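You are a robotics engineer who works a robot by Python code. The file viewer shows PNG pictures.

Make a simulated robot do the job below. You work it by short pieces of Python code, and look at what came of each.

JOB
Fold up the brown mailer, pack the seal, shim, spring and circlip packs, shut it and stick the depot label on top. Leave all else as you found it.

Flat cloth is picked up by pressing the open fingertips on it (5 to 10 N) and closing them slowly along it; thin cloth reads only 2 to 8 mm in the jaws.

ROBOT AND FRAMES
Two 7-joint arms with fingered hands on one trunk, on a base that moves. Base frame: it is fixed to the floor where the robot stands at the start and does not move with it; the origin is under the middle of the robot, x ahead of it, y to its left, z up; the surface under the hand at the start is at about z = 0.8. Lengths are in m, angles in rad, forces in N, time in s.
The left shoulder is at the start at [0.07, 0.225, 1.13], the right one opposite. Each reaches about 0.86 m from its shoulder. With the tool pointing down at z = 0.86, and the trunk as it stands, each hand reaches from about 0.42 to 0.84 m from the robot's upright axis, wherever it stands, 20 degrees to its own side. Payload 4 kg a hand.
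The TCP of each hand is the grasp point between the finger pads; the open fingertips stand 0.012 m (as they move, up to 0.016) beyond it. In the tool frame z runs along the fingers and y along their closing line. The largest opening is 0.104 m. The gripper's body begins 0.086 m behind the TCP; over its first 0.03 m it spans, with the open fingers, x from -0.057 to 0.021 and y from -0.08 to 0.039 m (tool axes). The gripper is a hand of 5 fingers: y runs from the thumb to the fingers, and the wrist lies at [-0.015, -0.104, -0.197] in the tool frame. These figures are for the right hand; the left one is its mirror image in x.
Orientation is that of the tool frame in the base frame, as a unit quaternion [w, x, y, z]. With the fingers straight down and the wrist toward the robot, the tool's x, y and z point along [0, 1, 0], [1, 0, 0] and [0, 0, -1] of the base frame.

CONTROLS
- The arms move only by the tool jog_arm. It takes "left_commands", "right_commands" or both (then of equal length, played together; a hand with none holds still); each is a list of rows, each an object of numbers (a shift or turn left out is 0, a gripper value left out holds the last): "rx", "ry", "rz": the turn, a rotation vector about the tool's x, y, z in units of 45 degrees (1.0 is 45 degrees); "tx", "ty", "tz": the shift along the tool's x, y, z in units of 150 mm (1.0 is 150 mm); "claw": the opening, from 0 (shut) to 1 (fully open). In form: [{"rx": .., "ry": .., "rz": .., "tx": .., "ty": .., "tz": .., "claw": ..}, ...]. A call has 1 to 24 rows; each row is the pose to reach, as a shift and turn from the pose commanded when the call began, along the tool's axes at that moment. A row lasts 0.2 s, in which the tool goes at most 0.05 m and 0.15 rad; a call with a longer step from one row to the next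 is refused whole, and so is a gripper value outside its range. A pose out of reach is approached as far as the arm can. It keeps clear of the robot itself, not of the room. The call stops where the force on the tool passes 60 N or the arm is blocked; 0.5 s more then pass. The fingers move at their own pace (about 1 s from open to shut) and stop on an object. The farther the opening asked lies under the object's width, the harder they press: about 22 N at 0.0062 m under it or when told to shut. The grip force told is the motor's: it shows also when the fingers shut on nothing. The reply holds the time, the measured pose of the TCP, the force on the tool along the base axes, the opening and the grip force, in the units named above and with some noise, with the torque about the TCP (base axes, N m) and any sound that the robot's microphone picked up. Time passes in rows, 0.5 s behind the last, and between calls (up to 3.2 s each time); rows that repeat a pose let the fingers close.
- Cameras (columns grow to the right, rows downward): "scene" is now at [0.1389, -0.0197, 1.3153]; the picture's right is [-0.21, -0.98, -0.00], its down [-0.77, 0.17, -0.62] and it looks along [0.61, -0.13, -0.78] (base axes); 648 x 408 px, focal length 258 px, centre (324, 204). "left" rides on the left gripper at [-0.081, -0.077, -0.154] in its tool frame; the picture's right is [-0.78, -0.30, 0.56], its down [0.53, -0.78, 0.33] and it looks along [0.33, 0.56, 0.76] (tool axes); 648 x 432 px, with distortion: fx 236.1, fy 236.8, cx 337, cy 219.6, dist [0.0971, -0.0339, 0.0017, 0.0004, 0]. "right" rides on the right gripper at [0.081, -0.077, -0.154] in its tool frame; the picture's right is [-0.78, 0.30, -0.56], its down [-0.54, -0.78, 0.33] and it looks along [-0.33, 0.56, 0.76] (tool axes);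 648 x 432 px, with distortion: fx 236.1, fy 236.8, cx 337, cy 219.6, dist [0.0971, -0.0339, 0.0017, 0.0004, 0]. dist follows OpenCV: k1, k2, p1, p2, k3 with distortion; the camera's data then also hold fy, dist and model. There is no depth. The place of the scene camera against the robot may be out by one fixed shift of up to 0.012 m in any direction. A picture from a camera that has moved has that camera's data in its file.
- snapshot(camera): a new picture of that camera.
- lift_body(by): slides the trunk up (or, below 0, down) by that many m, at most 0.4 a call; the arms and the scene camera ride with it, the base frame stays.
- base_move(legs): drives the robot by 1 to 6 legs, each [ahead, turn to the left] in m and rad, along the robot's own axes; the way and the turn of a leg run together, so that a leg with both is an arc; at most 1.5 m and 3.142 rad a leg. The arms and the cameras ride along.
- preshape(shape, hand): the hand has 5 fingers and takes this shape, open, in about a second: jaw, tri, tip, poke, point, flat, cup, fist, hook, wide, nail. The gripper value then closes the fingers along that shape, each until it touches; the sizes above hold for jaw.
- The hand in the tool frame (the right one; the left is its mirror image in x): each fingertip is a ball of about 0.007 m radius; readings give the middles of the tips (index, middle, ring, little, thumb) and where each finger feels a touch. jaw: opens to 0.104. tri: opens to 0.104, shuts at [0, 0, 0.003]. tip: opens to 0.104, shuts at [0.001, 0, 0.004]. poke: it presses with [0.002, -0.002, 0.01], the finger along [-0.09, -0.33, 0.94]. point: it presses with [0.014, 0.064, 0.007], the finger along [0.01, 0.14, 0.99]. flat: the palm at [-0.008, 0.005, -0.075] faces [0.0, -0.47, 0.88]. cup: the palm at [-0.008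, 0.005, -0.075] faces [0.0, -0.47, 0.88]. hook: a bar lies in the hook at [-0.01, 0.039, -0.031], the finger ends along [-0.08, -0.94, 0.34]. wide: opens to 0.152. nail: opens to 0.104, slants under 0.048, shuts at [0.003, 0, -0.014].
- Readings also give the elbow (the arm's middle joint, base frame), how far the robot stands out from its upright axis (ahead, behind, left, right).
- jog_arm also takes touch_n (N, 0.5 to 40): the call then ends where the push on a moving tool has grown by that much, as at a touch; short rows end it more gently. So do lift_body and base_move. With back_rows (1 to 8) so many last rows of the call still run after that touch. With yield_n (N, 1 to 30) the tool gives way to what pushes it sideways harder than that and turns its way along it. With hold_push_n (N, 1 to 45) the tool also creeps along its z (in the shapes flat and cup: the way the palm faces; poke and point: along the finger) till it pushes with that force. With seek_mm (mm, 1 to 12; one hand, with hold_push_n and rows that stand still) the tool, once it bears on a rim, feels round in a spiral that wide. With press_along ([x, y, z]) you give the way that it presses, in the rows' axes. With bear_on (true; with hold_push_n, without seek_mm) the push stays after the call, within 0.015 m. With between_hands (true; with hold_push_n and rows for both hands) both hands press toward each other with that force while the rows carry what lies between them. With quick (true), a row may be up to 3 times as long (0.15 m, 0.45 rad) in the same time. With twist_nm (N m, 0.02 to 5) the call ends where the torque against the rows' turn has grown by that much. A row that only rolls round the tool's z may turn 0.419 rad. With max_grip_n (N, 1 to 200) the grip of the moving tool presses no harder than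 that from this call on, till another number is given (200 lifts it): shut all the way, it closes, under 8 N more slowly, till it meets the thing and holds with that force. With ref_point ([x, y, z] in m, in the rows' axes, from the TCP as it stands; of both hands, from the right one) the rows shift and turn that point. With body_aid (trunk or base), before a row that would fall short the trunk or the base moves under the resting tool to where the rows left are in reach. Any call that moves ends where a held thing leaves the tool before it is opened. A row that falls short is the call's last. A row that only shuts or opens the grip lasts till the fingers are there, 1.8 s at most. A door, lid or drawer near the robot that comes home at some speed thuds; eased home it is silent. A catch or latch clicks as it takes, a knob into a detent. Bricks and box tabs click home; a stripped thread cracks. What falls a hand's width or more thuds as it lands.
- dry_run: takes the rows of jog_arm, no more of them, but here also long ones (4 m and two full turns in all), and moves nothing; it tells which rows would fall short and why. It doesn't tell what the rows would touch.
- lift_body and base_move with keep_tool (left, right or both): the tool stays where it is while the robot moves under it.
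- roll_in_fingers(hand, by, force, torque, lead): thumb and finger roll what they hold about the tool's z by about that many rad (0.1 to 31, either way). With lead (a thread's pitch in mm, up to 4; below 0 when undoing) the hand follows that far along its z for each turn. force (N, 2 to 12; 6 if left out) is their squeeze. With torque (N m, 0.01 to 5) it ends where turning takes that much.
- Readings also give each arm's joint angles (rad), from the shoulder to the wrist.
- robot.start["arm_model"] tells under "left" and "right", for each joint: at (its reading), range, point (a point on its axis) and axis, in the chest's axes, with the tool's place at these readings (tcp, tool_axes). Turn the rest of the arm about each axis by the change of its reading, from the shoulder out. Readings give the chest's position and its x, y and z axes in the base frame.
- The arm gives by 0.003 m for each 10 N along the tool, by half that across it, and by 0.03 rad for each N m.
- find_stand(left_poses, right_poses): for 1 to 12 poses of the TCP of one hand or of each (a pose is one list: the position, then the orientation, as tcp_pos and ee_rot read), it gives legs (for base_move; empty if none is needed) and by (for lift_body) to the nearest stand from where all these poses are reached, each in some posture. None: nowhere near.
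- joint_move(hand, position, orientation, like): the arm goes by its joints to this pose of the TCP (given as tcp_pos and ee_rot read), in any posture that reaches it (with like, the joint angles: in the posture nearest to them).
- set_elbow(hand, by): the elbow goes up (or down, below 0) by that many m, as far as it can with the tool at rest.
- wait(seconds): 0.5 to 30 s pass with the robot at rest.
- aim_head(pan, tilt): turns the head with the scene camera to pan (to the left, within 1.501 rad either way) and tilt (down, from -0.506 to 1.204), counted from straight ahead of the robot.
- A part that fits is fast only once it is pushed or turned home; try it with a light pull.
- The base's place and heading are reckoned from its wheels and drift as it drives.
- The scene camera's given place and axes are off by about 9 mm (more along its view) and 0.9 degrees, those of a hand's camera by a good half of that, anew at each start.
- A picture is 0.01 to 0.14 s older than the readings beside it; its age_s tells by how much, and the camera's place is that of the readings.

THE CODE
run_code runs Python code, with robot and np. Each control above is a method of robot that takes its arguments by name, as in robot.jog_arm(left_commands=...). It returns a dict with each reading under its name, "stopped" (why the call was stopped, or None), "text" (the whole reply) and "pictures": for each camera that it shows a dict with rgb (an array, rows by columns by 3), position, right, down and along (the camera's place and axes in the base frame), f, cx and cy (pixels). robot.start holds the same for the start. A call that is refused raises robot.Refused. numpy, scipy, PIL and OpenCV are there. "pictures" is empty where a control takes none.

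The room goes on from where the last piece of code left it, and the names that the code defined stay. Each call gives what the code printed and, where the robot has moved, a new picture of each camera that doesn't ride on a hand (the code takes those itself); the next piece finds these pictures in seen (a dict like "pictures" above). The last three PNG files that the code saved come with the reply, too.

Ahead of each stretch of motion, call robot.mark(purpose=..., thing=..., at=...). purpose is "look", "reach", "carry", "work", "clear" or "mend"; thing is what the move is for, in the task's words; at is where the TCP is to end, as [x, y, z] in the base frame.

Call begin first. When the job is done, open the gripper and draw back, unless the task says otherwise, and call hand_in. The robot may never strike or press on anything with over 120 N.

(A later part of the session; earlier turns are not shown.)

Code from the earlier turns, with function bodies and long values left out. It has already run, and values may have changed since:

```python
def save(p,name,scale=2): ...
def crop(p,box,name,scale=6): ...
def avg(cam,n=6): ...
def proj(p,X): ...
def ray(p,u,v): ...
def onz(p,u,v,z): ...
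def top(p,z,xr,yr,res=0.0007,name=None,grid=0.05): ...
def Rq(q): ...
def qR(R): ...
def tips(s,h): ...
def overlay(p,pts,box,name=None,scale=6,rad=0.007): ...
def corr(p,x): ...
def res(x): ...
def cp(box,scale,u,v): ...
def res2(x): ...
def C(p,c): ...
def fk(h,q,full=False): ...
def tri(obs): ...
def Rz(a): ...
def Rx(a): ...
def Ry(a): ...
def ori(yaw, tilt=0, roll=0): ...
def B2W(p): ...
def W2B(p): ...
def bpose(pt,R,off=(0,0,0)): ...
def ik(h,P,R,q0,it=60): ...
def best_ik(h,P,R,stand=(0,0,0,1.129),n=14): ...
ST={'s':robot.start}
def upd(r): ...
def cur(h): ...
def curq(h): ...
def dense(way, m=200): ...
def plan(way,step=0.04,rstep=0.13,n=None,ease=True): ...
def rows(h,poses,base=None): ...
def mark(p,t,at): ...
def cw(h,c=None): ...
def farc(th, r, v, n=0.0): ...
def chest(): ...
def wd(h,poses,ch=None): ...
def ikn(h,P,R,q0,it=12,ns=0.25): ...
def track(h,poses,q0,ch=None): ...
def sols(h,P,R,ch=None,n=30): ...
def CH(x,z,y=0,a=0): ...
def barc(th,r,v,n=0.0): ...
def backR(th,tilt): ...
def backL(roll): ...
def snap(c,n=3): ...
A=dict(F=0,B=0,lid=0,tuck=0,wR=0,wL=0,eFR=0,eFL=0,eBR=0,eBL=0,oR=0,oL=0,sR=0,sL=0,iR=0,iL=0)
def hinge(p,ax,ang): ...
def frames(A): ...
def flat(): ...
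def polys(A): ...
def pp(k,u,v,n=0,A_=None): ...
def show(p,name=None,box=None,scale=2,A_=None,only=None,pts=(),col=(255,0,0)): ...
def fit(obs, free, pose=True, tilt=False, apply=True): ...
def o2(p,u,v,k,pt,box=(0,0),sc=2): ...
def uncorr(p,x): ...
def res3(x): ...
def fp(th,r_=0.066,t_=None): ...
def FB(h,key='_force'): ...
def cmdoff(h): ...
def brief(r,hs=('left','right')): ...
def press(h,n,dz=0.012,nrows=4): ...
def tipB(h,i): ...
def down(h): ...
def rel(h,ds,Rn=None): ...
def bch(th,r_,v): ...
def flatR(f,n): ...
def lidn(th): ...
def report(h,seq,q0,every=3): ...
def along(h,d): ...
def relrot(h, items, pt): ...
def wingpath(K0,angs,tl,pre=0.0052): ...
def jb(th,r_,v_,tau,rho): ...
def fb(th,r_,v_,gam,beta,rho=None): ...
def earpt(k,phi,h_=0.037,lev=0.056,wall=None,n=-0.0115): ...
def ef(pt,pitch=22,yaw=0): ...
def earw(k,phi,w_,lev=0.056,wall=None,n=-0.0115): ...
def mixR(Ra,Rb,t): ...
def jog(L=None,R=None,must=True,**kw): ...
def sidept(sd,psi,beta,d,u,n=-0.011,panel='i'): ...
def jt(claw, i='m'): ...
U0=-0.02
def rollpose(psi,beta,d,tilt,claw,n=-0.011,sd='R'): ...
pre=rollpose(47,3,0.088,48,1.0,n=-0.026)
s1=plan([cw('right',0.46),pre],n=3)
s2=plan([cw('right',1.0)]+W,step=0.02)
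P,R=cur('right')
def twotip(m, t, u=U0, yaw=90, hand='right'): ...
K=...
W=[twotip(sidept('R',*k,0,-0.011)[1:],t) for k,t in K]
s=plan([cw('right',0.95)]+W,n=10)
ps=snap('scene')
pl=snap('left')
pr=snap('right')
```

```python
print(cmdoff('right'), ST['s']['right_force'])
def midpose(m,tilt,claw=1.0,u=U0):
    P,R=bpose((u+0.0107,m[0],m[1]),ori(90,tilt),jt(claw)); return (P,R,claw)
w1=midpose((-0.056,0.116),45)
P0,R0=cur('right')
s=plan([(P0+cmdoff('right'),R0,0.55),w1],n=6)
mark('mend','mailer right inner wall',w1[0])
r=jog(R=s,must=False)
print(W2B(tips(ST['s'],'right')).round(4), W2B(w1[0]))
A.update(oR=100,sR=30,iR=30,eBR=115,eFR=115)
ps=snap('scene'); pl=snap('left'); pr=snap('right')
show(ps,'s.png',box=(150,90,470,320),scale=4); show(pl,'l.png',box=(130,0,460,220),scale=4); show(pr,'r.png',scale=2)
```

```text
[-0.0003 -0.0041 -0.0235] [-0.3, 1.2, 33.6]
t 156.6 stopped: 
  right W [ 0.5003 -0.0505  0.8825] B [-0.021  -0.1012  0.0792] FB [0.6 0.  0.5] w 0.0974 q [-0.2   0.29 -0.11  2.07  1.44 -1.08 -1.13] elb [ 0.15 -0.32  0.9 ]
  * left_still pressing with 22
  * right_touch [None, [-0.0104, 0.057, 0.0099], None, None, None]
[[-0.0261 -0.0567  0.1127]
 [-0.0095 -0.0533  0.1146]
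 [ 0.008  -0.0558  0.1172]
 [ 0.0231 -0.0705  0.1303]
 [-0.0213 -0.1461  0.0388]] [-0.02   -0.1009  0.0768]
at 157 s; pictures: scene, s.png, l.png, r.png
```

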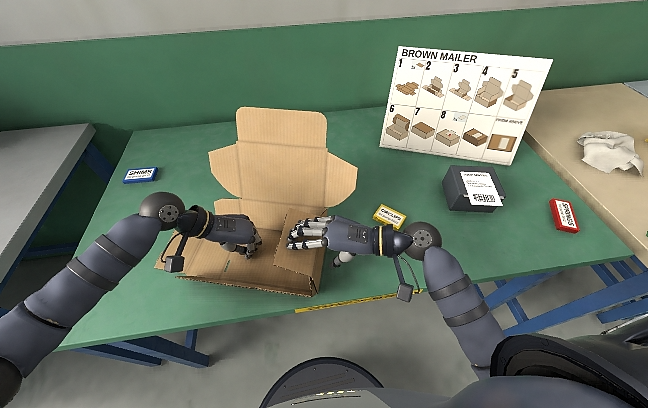

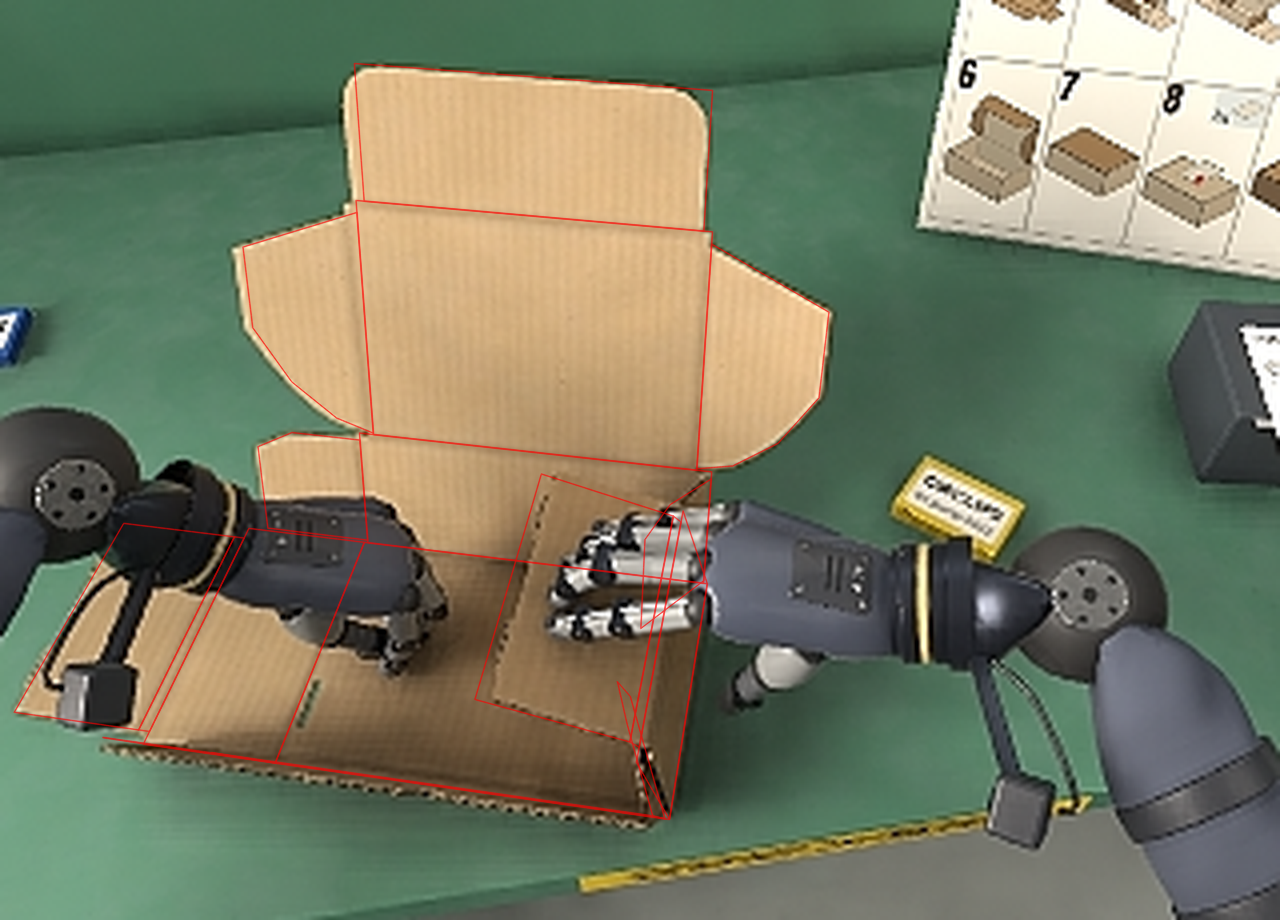

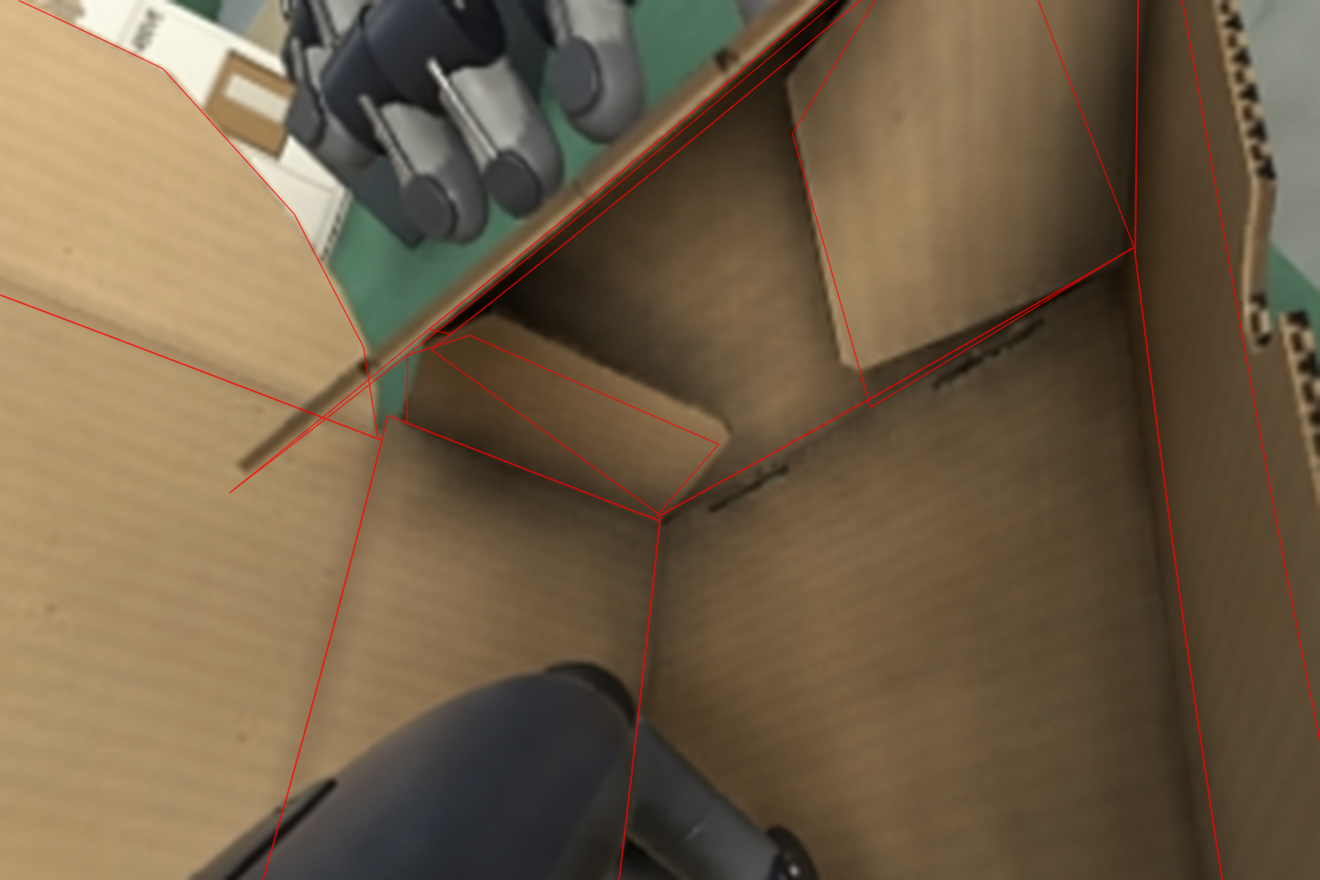

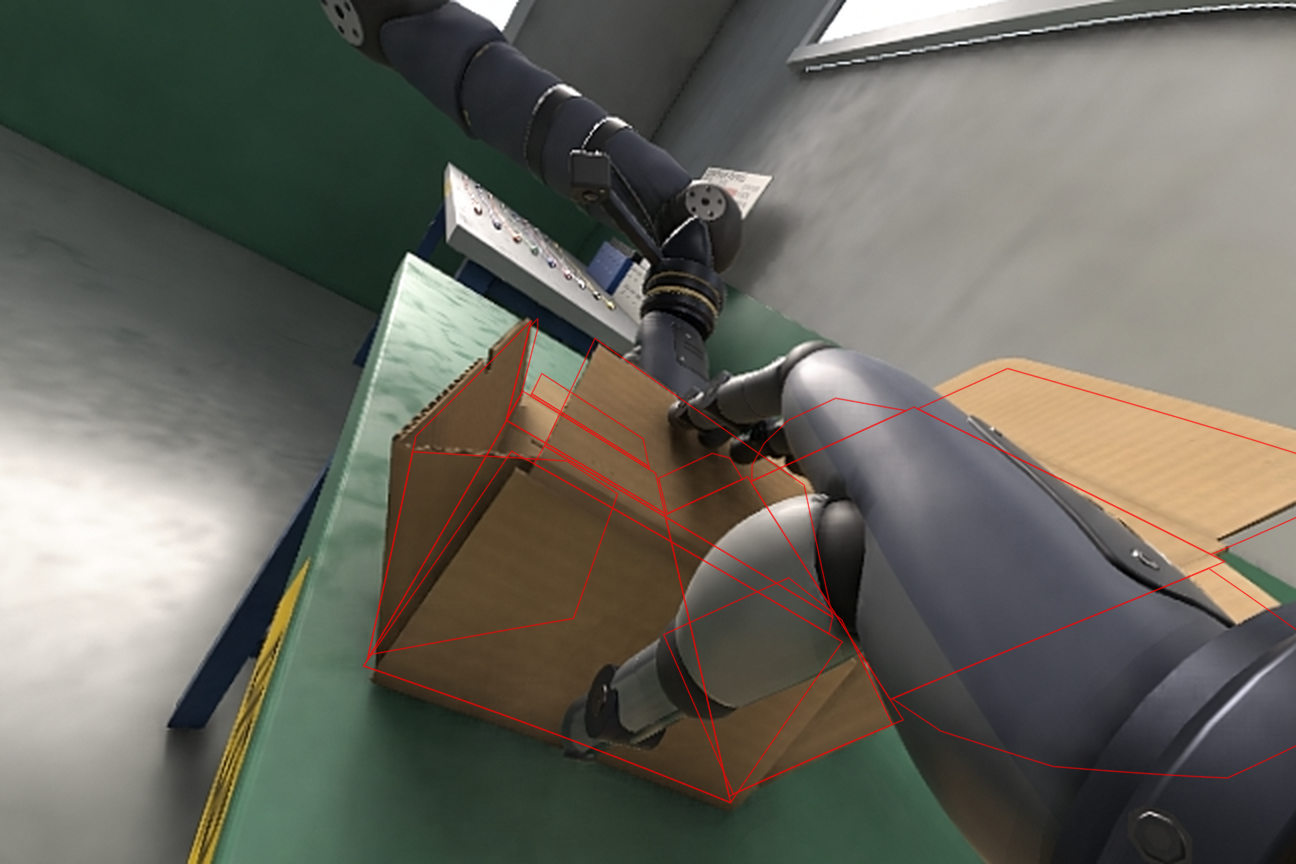

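```python
W=[midpose((-0.073,0.1135),46),midpose((-0.096,0.109),47)]
s=plan([cw('right',1.0)]+W,n=6)
mark('mend','mailer right inner wall',W[-1][0])
r=jog(R=s+[s[-1]]*2,must=False)
print(W2B(tips(ST['s'],'right')).round(4),FB('right','_mean force'))
A.update(oR=72,sR=45,iR=45,eBR=88,eFR=88,F=68)
ps=snap('scene'); pl=snap('left'); pr=snap('right')
show(ps,'s.png',box=(150,90,470,320),scale=4); show(pl,'l.png',box=(130,0,460,220),scale=4); show(pr,'r.png',scale=2)
```

```text
t 158.9 stopped: 
  right W [ 0.4891 -0.0862  0.8715] B [-0.0189 -0.1385  0.0682] FB [0.3 0.1 2.7] w 0.0965 q [-0.29  0.3   0.01  2.    1.69 -1.11 -1.38] elb [ 0.12 -0.33  0.91]
  * left_mean force [-1.83, 1.05, 22.66]
  * left_still pressing with 22
  * right_mean force [0.36, 0.17, 2.73]
  * right_touch [None, [-0.01, 0.06, 0.0115], None, None, None]
[[-0.025  -0.0962  0.1084]
 [-0.0081 -0.0948  0.1088]
 [ 0.0092 -0.0977  0.1115]
 [ 0.024  -0.1138  0.1234]
 [-0.0188 -0.1783  0.0231]] [0.2774 0.2855 2.73  ]
at 159 s; pictures: scene, s.png, l.png, r.png
```

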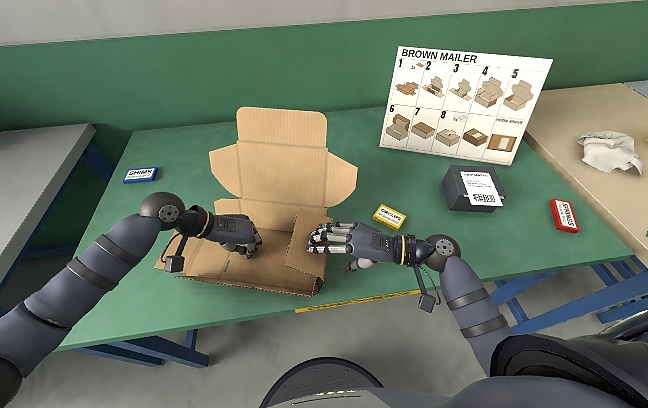

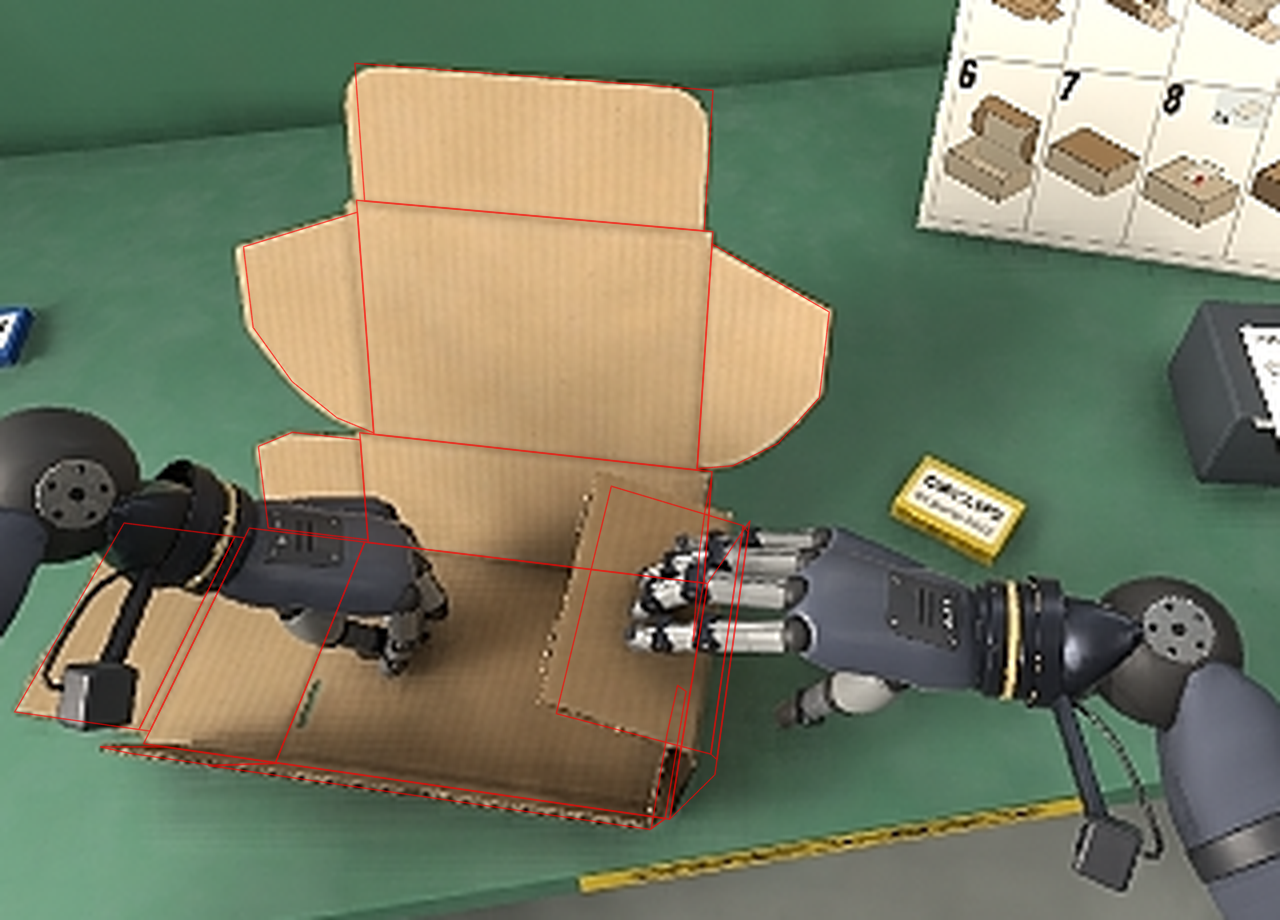

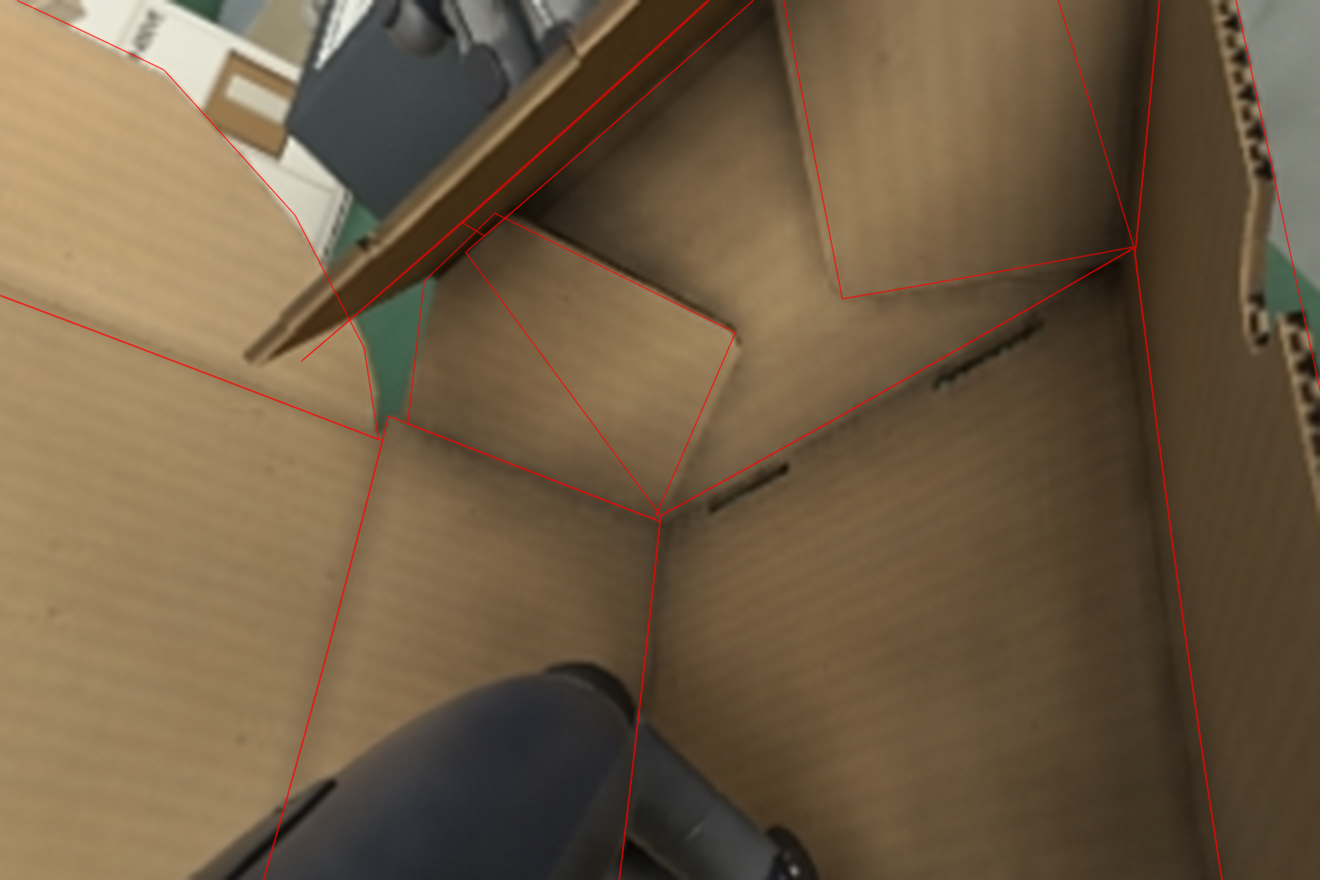

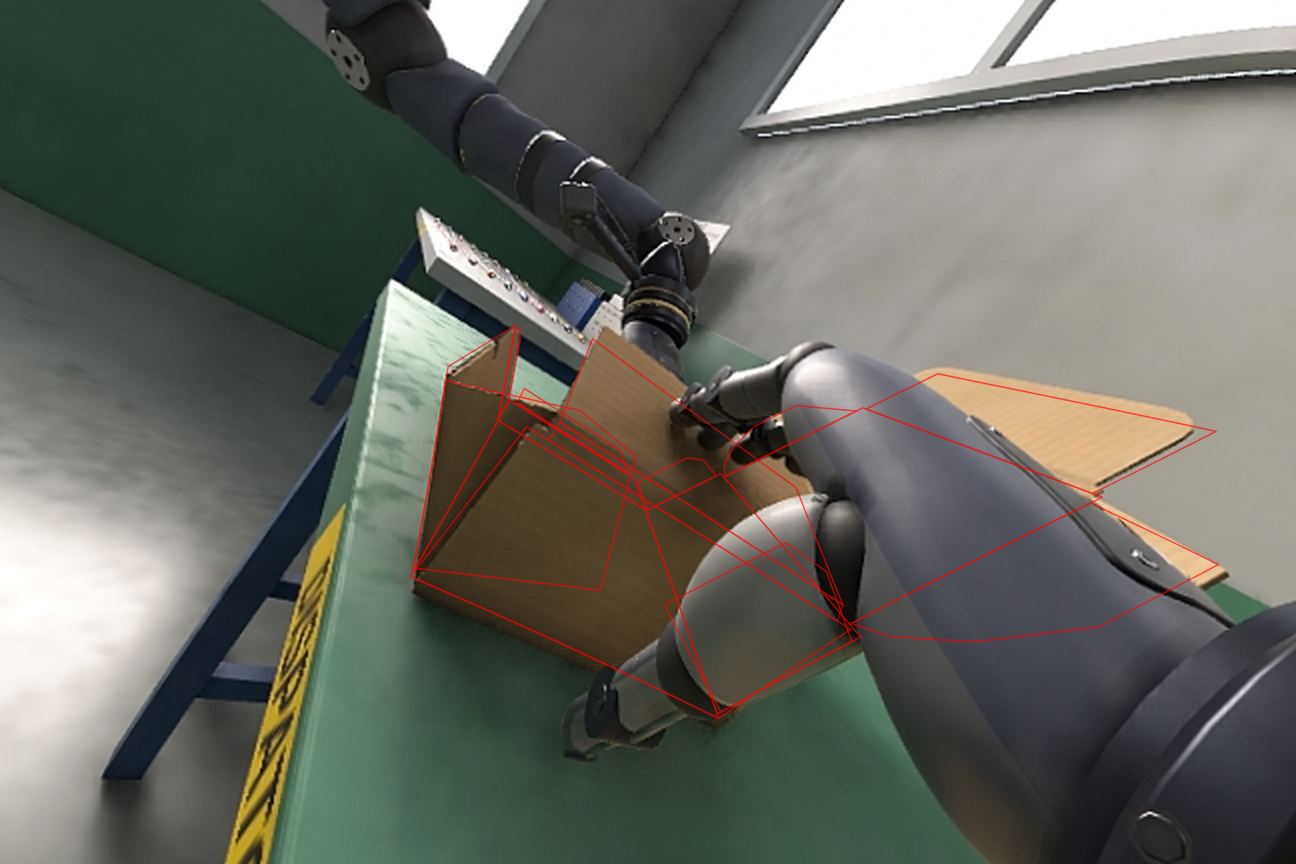

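```python
W=[twotip((-0.0965,0.099),(-0.165,0.028)),twotip((-0.095,0.086),(-0.148,0.036))]
print([(W2B(w[0]),w[2]) for w in W])
s=plan([cw('right',0.95)]+W,n=6)
mark('work','mailer right inner wall',W[-1][0])
r=jog(R=s+[s[-1]]*2,touch_n=8)
print(W2B(tips(ST['s'],'right')).round(4),FB('right','_mean force'))
A.update(oR=76,sR=60,iR=60,eBR=85,eFR=85,F=72,B=68)
ps=snap('scene'); pl=snap('left'); pr=snap('right')
show(ps,'s.png',box=(150,90,470,320),scale=4); show(pl,'l.png',box=(130,0,460,220),scale=4); show(pr,'r.png',scale=2)
```

```text
[(array([-0.02  , -0.1333,  0.0659]), 0.8043964895149951), (array([-0.02  , -0.1239,  0.0635]), 0.5563738935364181)]
t 160.9 stopped: stopped in row 5 (right hand): the force on the tool changed by as much as was asked; the 
  right W [ 0.4922 -0.0772  0.8801] B [-0.0192 -0.129   0.0768] FB [ 0.4  1.6 13.7] w 0.0628 q [-0.27  0.3  -0.01  2.01  1.67 -1.1  -1.36] elb [ 0.13 -0.32  0.91]
  * left_still pressing with 22
  * right_touch [[0.0102, 0.0369, 0.0086], [-0.0103, 0.0416, 0.0113], None, None, None]
[[-0.026  -0.1032  0.1027]
 [-0.0086 -0.0978  0.1065]
 [ 0.0091 -0.1028  0.1044]
 [ 0.024  -0.1092  0.1154]
 [-0.0187 -0.1527  0.0467]] [0.2774 0.2855 2.73  ]
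at 161 s; pictures: scene, s.png, l.png, r.png
```

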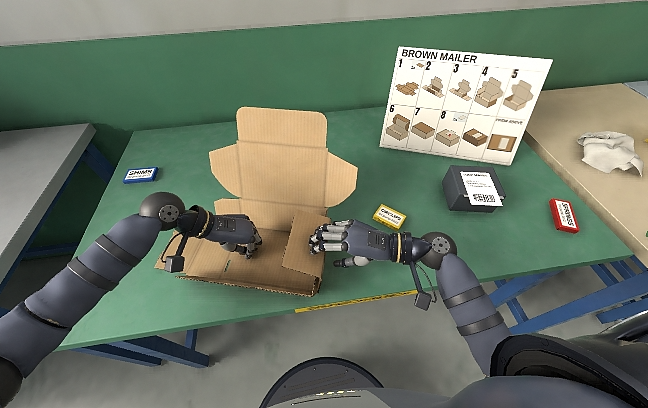

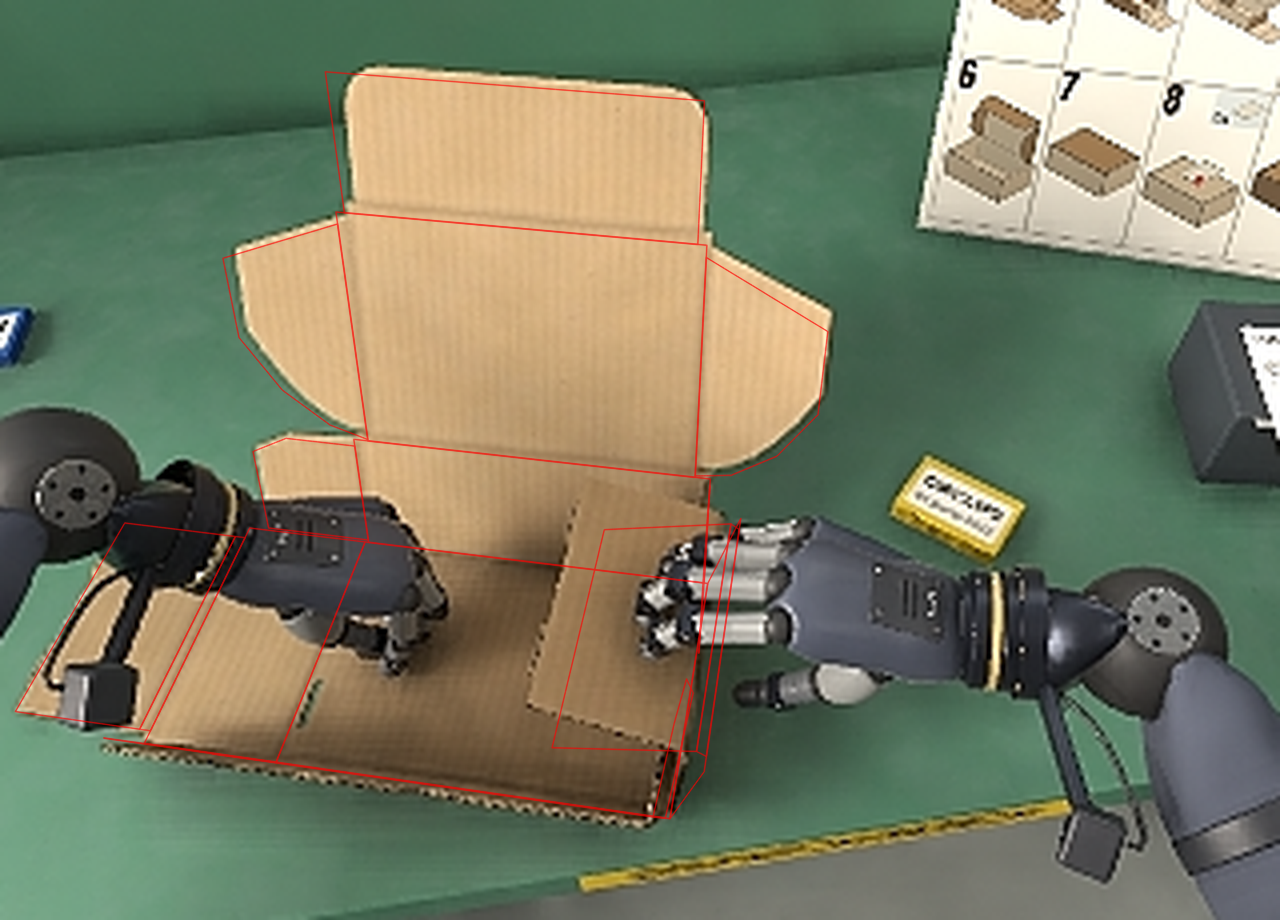

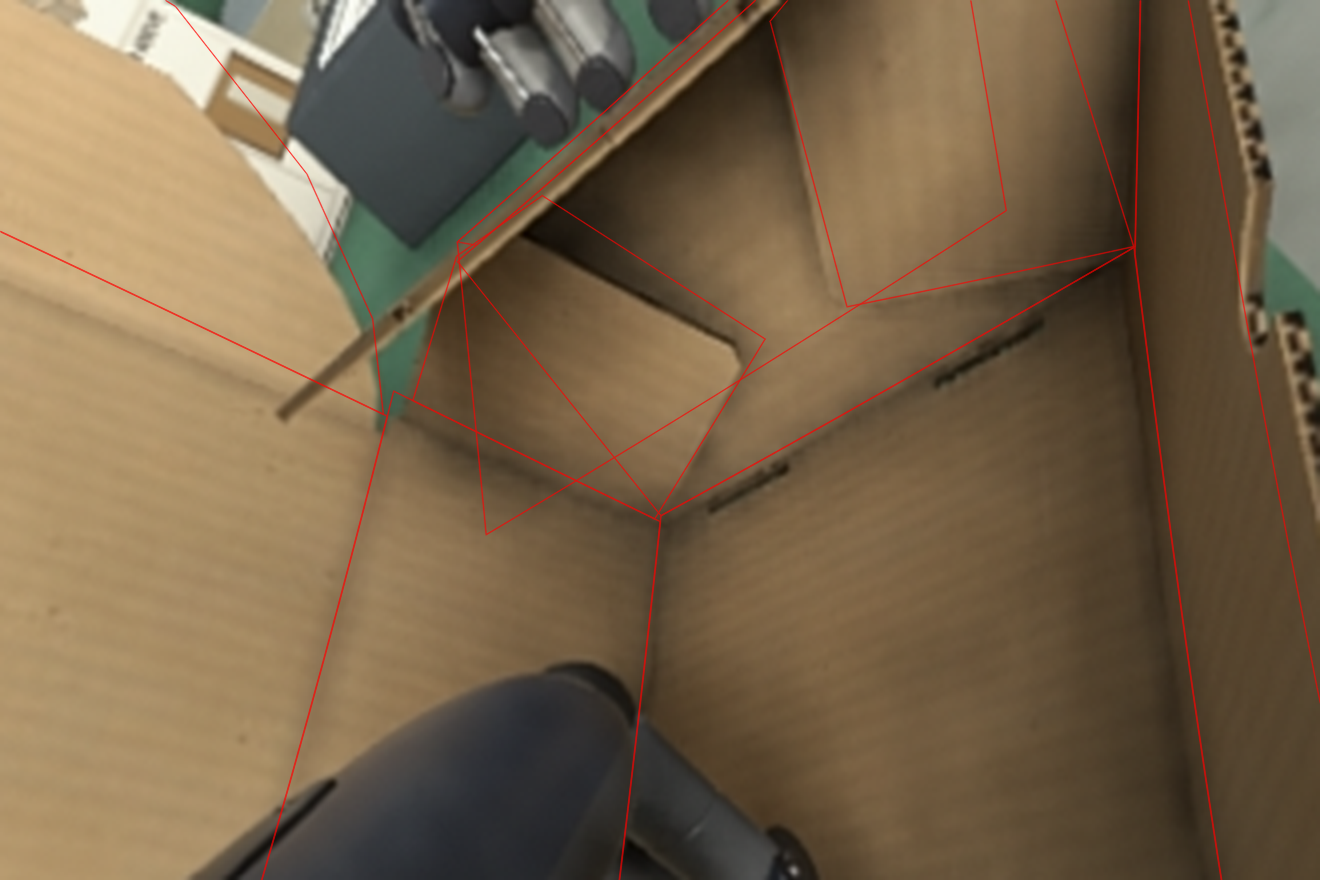

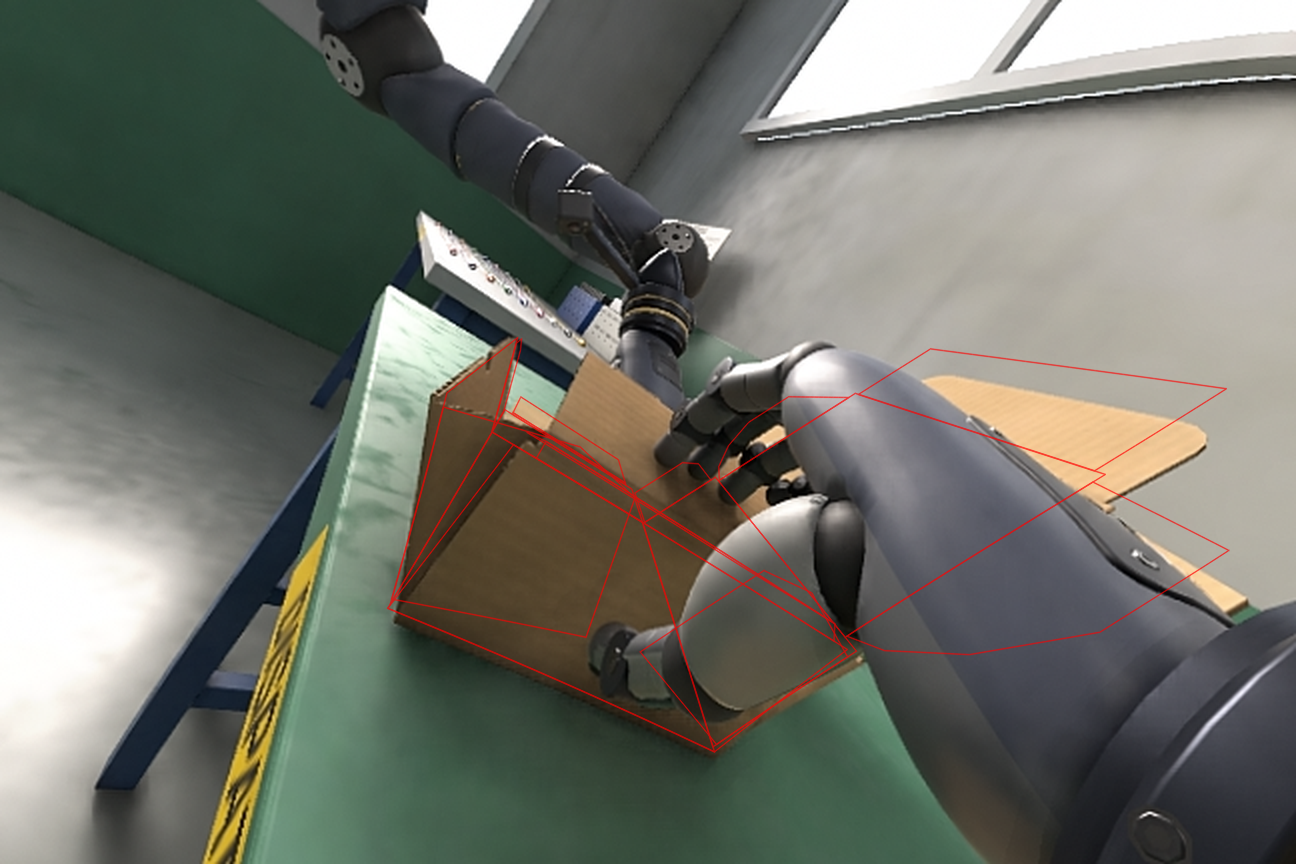

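```python
A.update(B=61,F=68,eBR=90,eFR=88)
x=fit([o2(pl,281,416,'iR',(0.069,-0.289,-0.0015),(130,0),4),o2(pl,738,348,'eBR',(0.08,-0.187),(130,0),4),o2(pr,587,353,'iR',(-0.069,-0.289,-0.003)),o2(pr,520,449,'oR',(-0.078,-0.201,-0.003)),o2(ps,529,706,'iR',(-0.069,-0.289,-0.003),(150,90),4)],['oR','sR','iR','eBR'],pose=False)
def lp(u,v,w,yaw=0,tilt=0,claw=1.0,roll=0): P,R=bpose((u,v,w),ori(yaw,tilt,roll)); return (P,R,claw)
P0,R0=cur('left'); 
a0=[(P0+cmdoff('left'),R0,0.0),lp(-0.012,0.070,0.05,-62,0,0.15),lp(-0.045,0.05,0.118,-30,0,0.8),lp(-0.069,0.035,0.108,-12,0,1),lp(-0.069,0.032,0.066,-8,0,1)]
a1=[a0[-1],lp(-0.036,0.032,0.07,-8,0,1)]
a2=[a1[-1],lp(-0.05,0.04,0.105,-8,0,1),lp(0.01,0.11,0.19,-4,5,1),lp(0.10,0.14,0.225,0,8,1),lp(0.143,0.14,0.205,0,8,1),lp(0.145,0.14,0.16,0,8,1)]
a3=[a2[-1],lp(0.10,0.14,0.17,0,8,1),lp(0.07,0.14,0.182,0,8,0.6),lp(0.068,0.14,0.19,0,8,0.1)]
S0,S1,S2,S3=plan(a0),plan(a1,n=3),plan(a2),plan(a3,step=0.02)
print(len(S0),len(S1),len(S2),len(S3))
T=report('left',S0+S1+S2+S3,ST['s']['left_joint angles'],every=2)
jog(L=S0+S1,dry=True)
```

```text
shift [ 0. -0. -0.] yaw,pitch,roll [0. 0. 0.] {'oR': np.float64(80.8), 'sR': np.float64(74.3), 'iR': np.float64(7.9), 'eBR': np.float64(92.5)} res [ 1.8 -0.6 -1.1 -0.1 -0.4 -1.5 -2.  -5.4 -0.6 -0.1]
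11 3 11 6
0 [ 0.59  0.68 -0.87  1.75  1.32 -1.17 -0.82] err 0.000 m 0.76 [0.35 0.42 1.01] 0.44
2 [ 0.63  0.75 -0.85  1.96  1.23 -1.18 -0.44] err 0.000 m 0.56 [0.35 0.44 1.02] 0.39
4 [ 0.63  0.8  -0.85  2.15  1.06 -1.2  -0.04] err 0.000 m 0.37 [0.34 0.45 1.03] 0.34
6 [ 0.61  0.81 -0.87  2.29  0.84 -1.27  0.33] err 0.000 m 0.22 [0.34 0.45 1.03] 0.3
8 [ 0.56  0.78 -0.94  2.4   0.58 -1.4   0.65] err 0.000 m 0.11 [0.33 0.45 1.02] 0.27
10 [ 0.47  0.76 -1.02  2.35  0.38 -1.36  0.76] err 0.000 m 0.16 [0.31 0.44 1.  ] 0.28
12 [ 0.54  0.72 -1.04  2.29  0.42 -1.35  0.76] err 0.000 m 0.23 [0.33 0.43 1.  ] 0.3
14 [ 0.6   0.73 -1.04  2.31  0.47 -1.38  0.77] err 0.000 m 0.21 [0.34 0.43 1.01] 0.3
16 [ 0.72  0.84 -0.95  2.37  0.65 -1.41  0.79] err 0.000 m 0.14 [0.35 0.46 1.05] 0.28
18 [ 0.86  0.86 -0.91  2.25  0.79 -1.36  0.73] err 0.000 m 0.26 [0.37 0.47 1.08] 0.31
20 [ 1.    0.78 -0.93  2.05  0.82 -1.34  0.68] err 0.000 m 0.46 [0.4  0.45 1.1 ] 0.37
22 [ 1.08  0.66 -0.99  1.8   0.8  -1.25  0.61] err 0.000 m 0.72 [0.43 0.41 1.1 ] 0.43
24 [ 1.01  0.65 -1.05  1.74  0.72 -1.13  0.63] err 0.000 m 0.77 [0.43 0.41 1.08] 0.44
26 [ 1.    0.71 -1.06  1.85  0.72 -1.15  0.67] err 0.000 m 0.67 [0.41 0.43 1.09] 0.42
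28 [ 0.99  0.8  -1.05  1.98  0.74 -1.18  0.73] err 0.000 m 0.53 [0.4  0.45 1.1 ] 0.38
30 [ 1.02  0.85 -1.05  2.05  0.77 -1.21  0.76] err 0.000 m 0.46 [0.39 0.46 1.11] 0.37
14 rows: every row is in reach
at 161 s; pictures: scene
```

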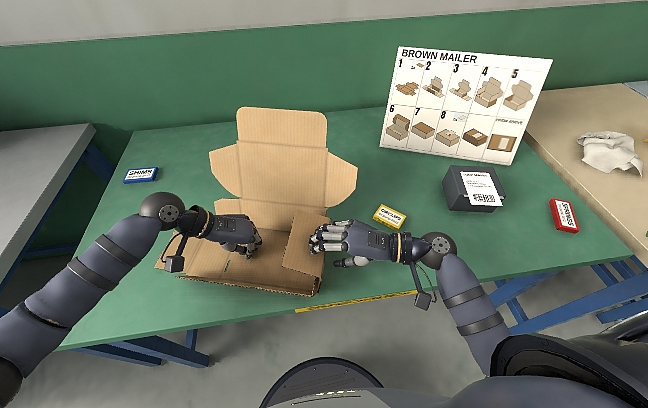

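```python
a0=[(P0+cmdoff('left'),R0,0.0),lp(-0.016,0.069,0.055,-62,0,0.1),lp(-0.05,0.06,0.108,-42,0,0.55),lp(-0.088,0.054,0.104,-30,0,0.7),lp(-0.091,0.054,0.067,-28,0,0.7)]
a1=[a0[-1],lp(-0.055,0.054,0.07,-28,0,0.7)]
S0,S1=plan(a0,step=0.035),plan(a1,n=4)
T=report('left',S0+S1,ST['s']['left_joint angles'],every=2)
mark('work','mailer front wall',a1[-1][0])
r=jog(L=S0+S1)
print(W2B(tips(ST['s'],'left')).round(4),FB('right'))
A.update(F=86)
ps=snap('scene'); pl=snap('left'); pr=snap('right')
show(ps,'s.png',box=(150,90,470,320),scale=4); show(pl,'l.png',scale=2); show(pr,'r.png',box=(150,140,400,330),scale=5)
```

```text
0 [ 0.58  0.67 -0.87  1.74  1.33 -1.17 -0.83] err 0.000 m 0.77 [0.35 0.42 1.  ] 0.44
2 [ 0.63  0.75 -0.86  1.94  1.27 -1.18 -0.51] err 0.000 m 0.57 [0.35 0.44 1.03] 0.39
4 [ 0.62  0.84 -0.84  2.16  1.12 -1.18 -0.12] err 0.000 m 0.35 [0.34 0.46 1.04] 0.34
6 [ 0.51  0.92 -0.85  2.37  0.86 -1.18  0.25] err 0.000 m 0.15 [0.3  0.48 1.04] 0.28
8 [ 0.42  0.93 -0.9   2.34  0.71 -1.1   0.32] err 0.000 m 0.17 [0.29 0.48 1.03] 0.29
10 [ 0.47  0.89 -0.92  2.29  0.73 -1.12  0.31] err 0.000 m 0.22 [0.3  0.47 1.03] 0.3
12 [ 0.53  0.85 -0.94  2.24  0.76 -1.12  0.29] err 0.000 m 0.27 [0.32 0.46 1.03] 0.32
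t 164.7 stopped: 
  left W [0.5236 0.1073 0.8738] B [-0.0545  0.0548  0.0705] FB [-0.7  0.6  0.1] w 0.0718 q [ 0.41  0.77 -0.78  2.24  0.74 -1.23  0.2 ] elb [0.3  0.44 1.  ]
  * left_touch [None, None, None, None, [0.0026, -0.0383, -0.0008]]
  * right_touch [None, [-0.0096, 0.0382, 0.0116], None, None, None]
[[-0.0198  0.0288  0.0655]
 [-0.0111  0.0442  0.0663]
 [-0.0034  0.0594  0.0704]
 [ 0.0027  0.0725  0.082 ]
 [-0.0937  0.0758  0.0678]] [-1.451  1.592 14.8  ]
at 165 s; pictures: scene, s.png, l.png, r.png
```

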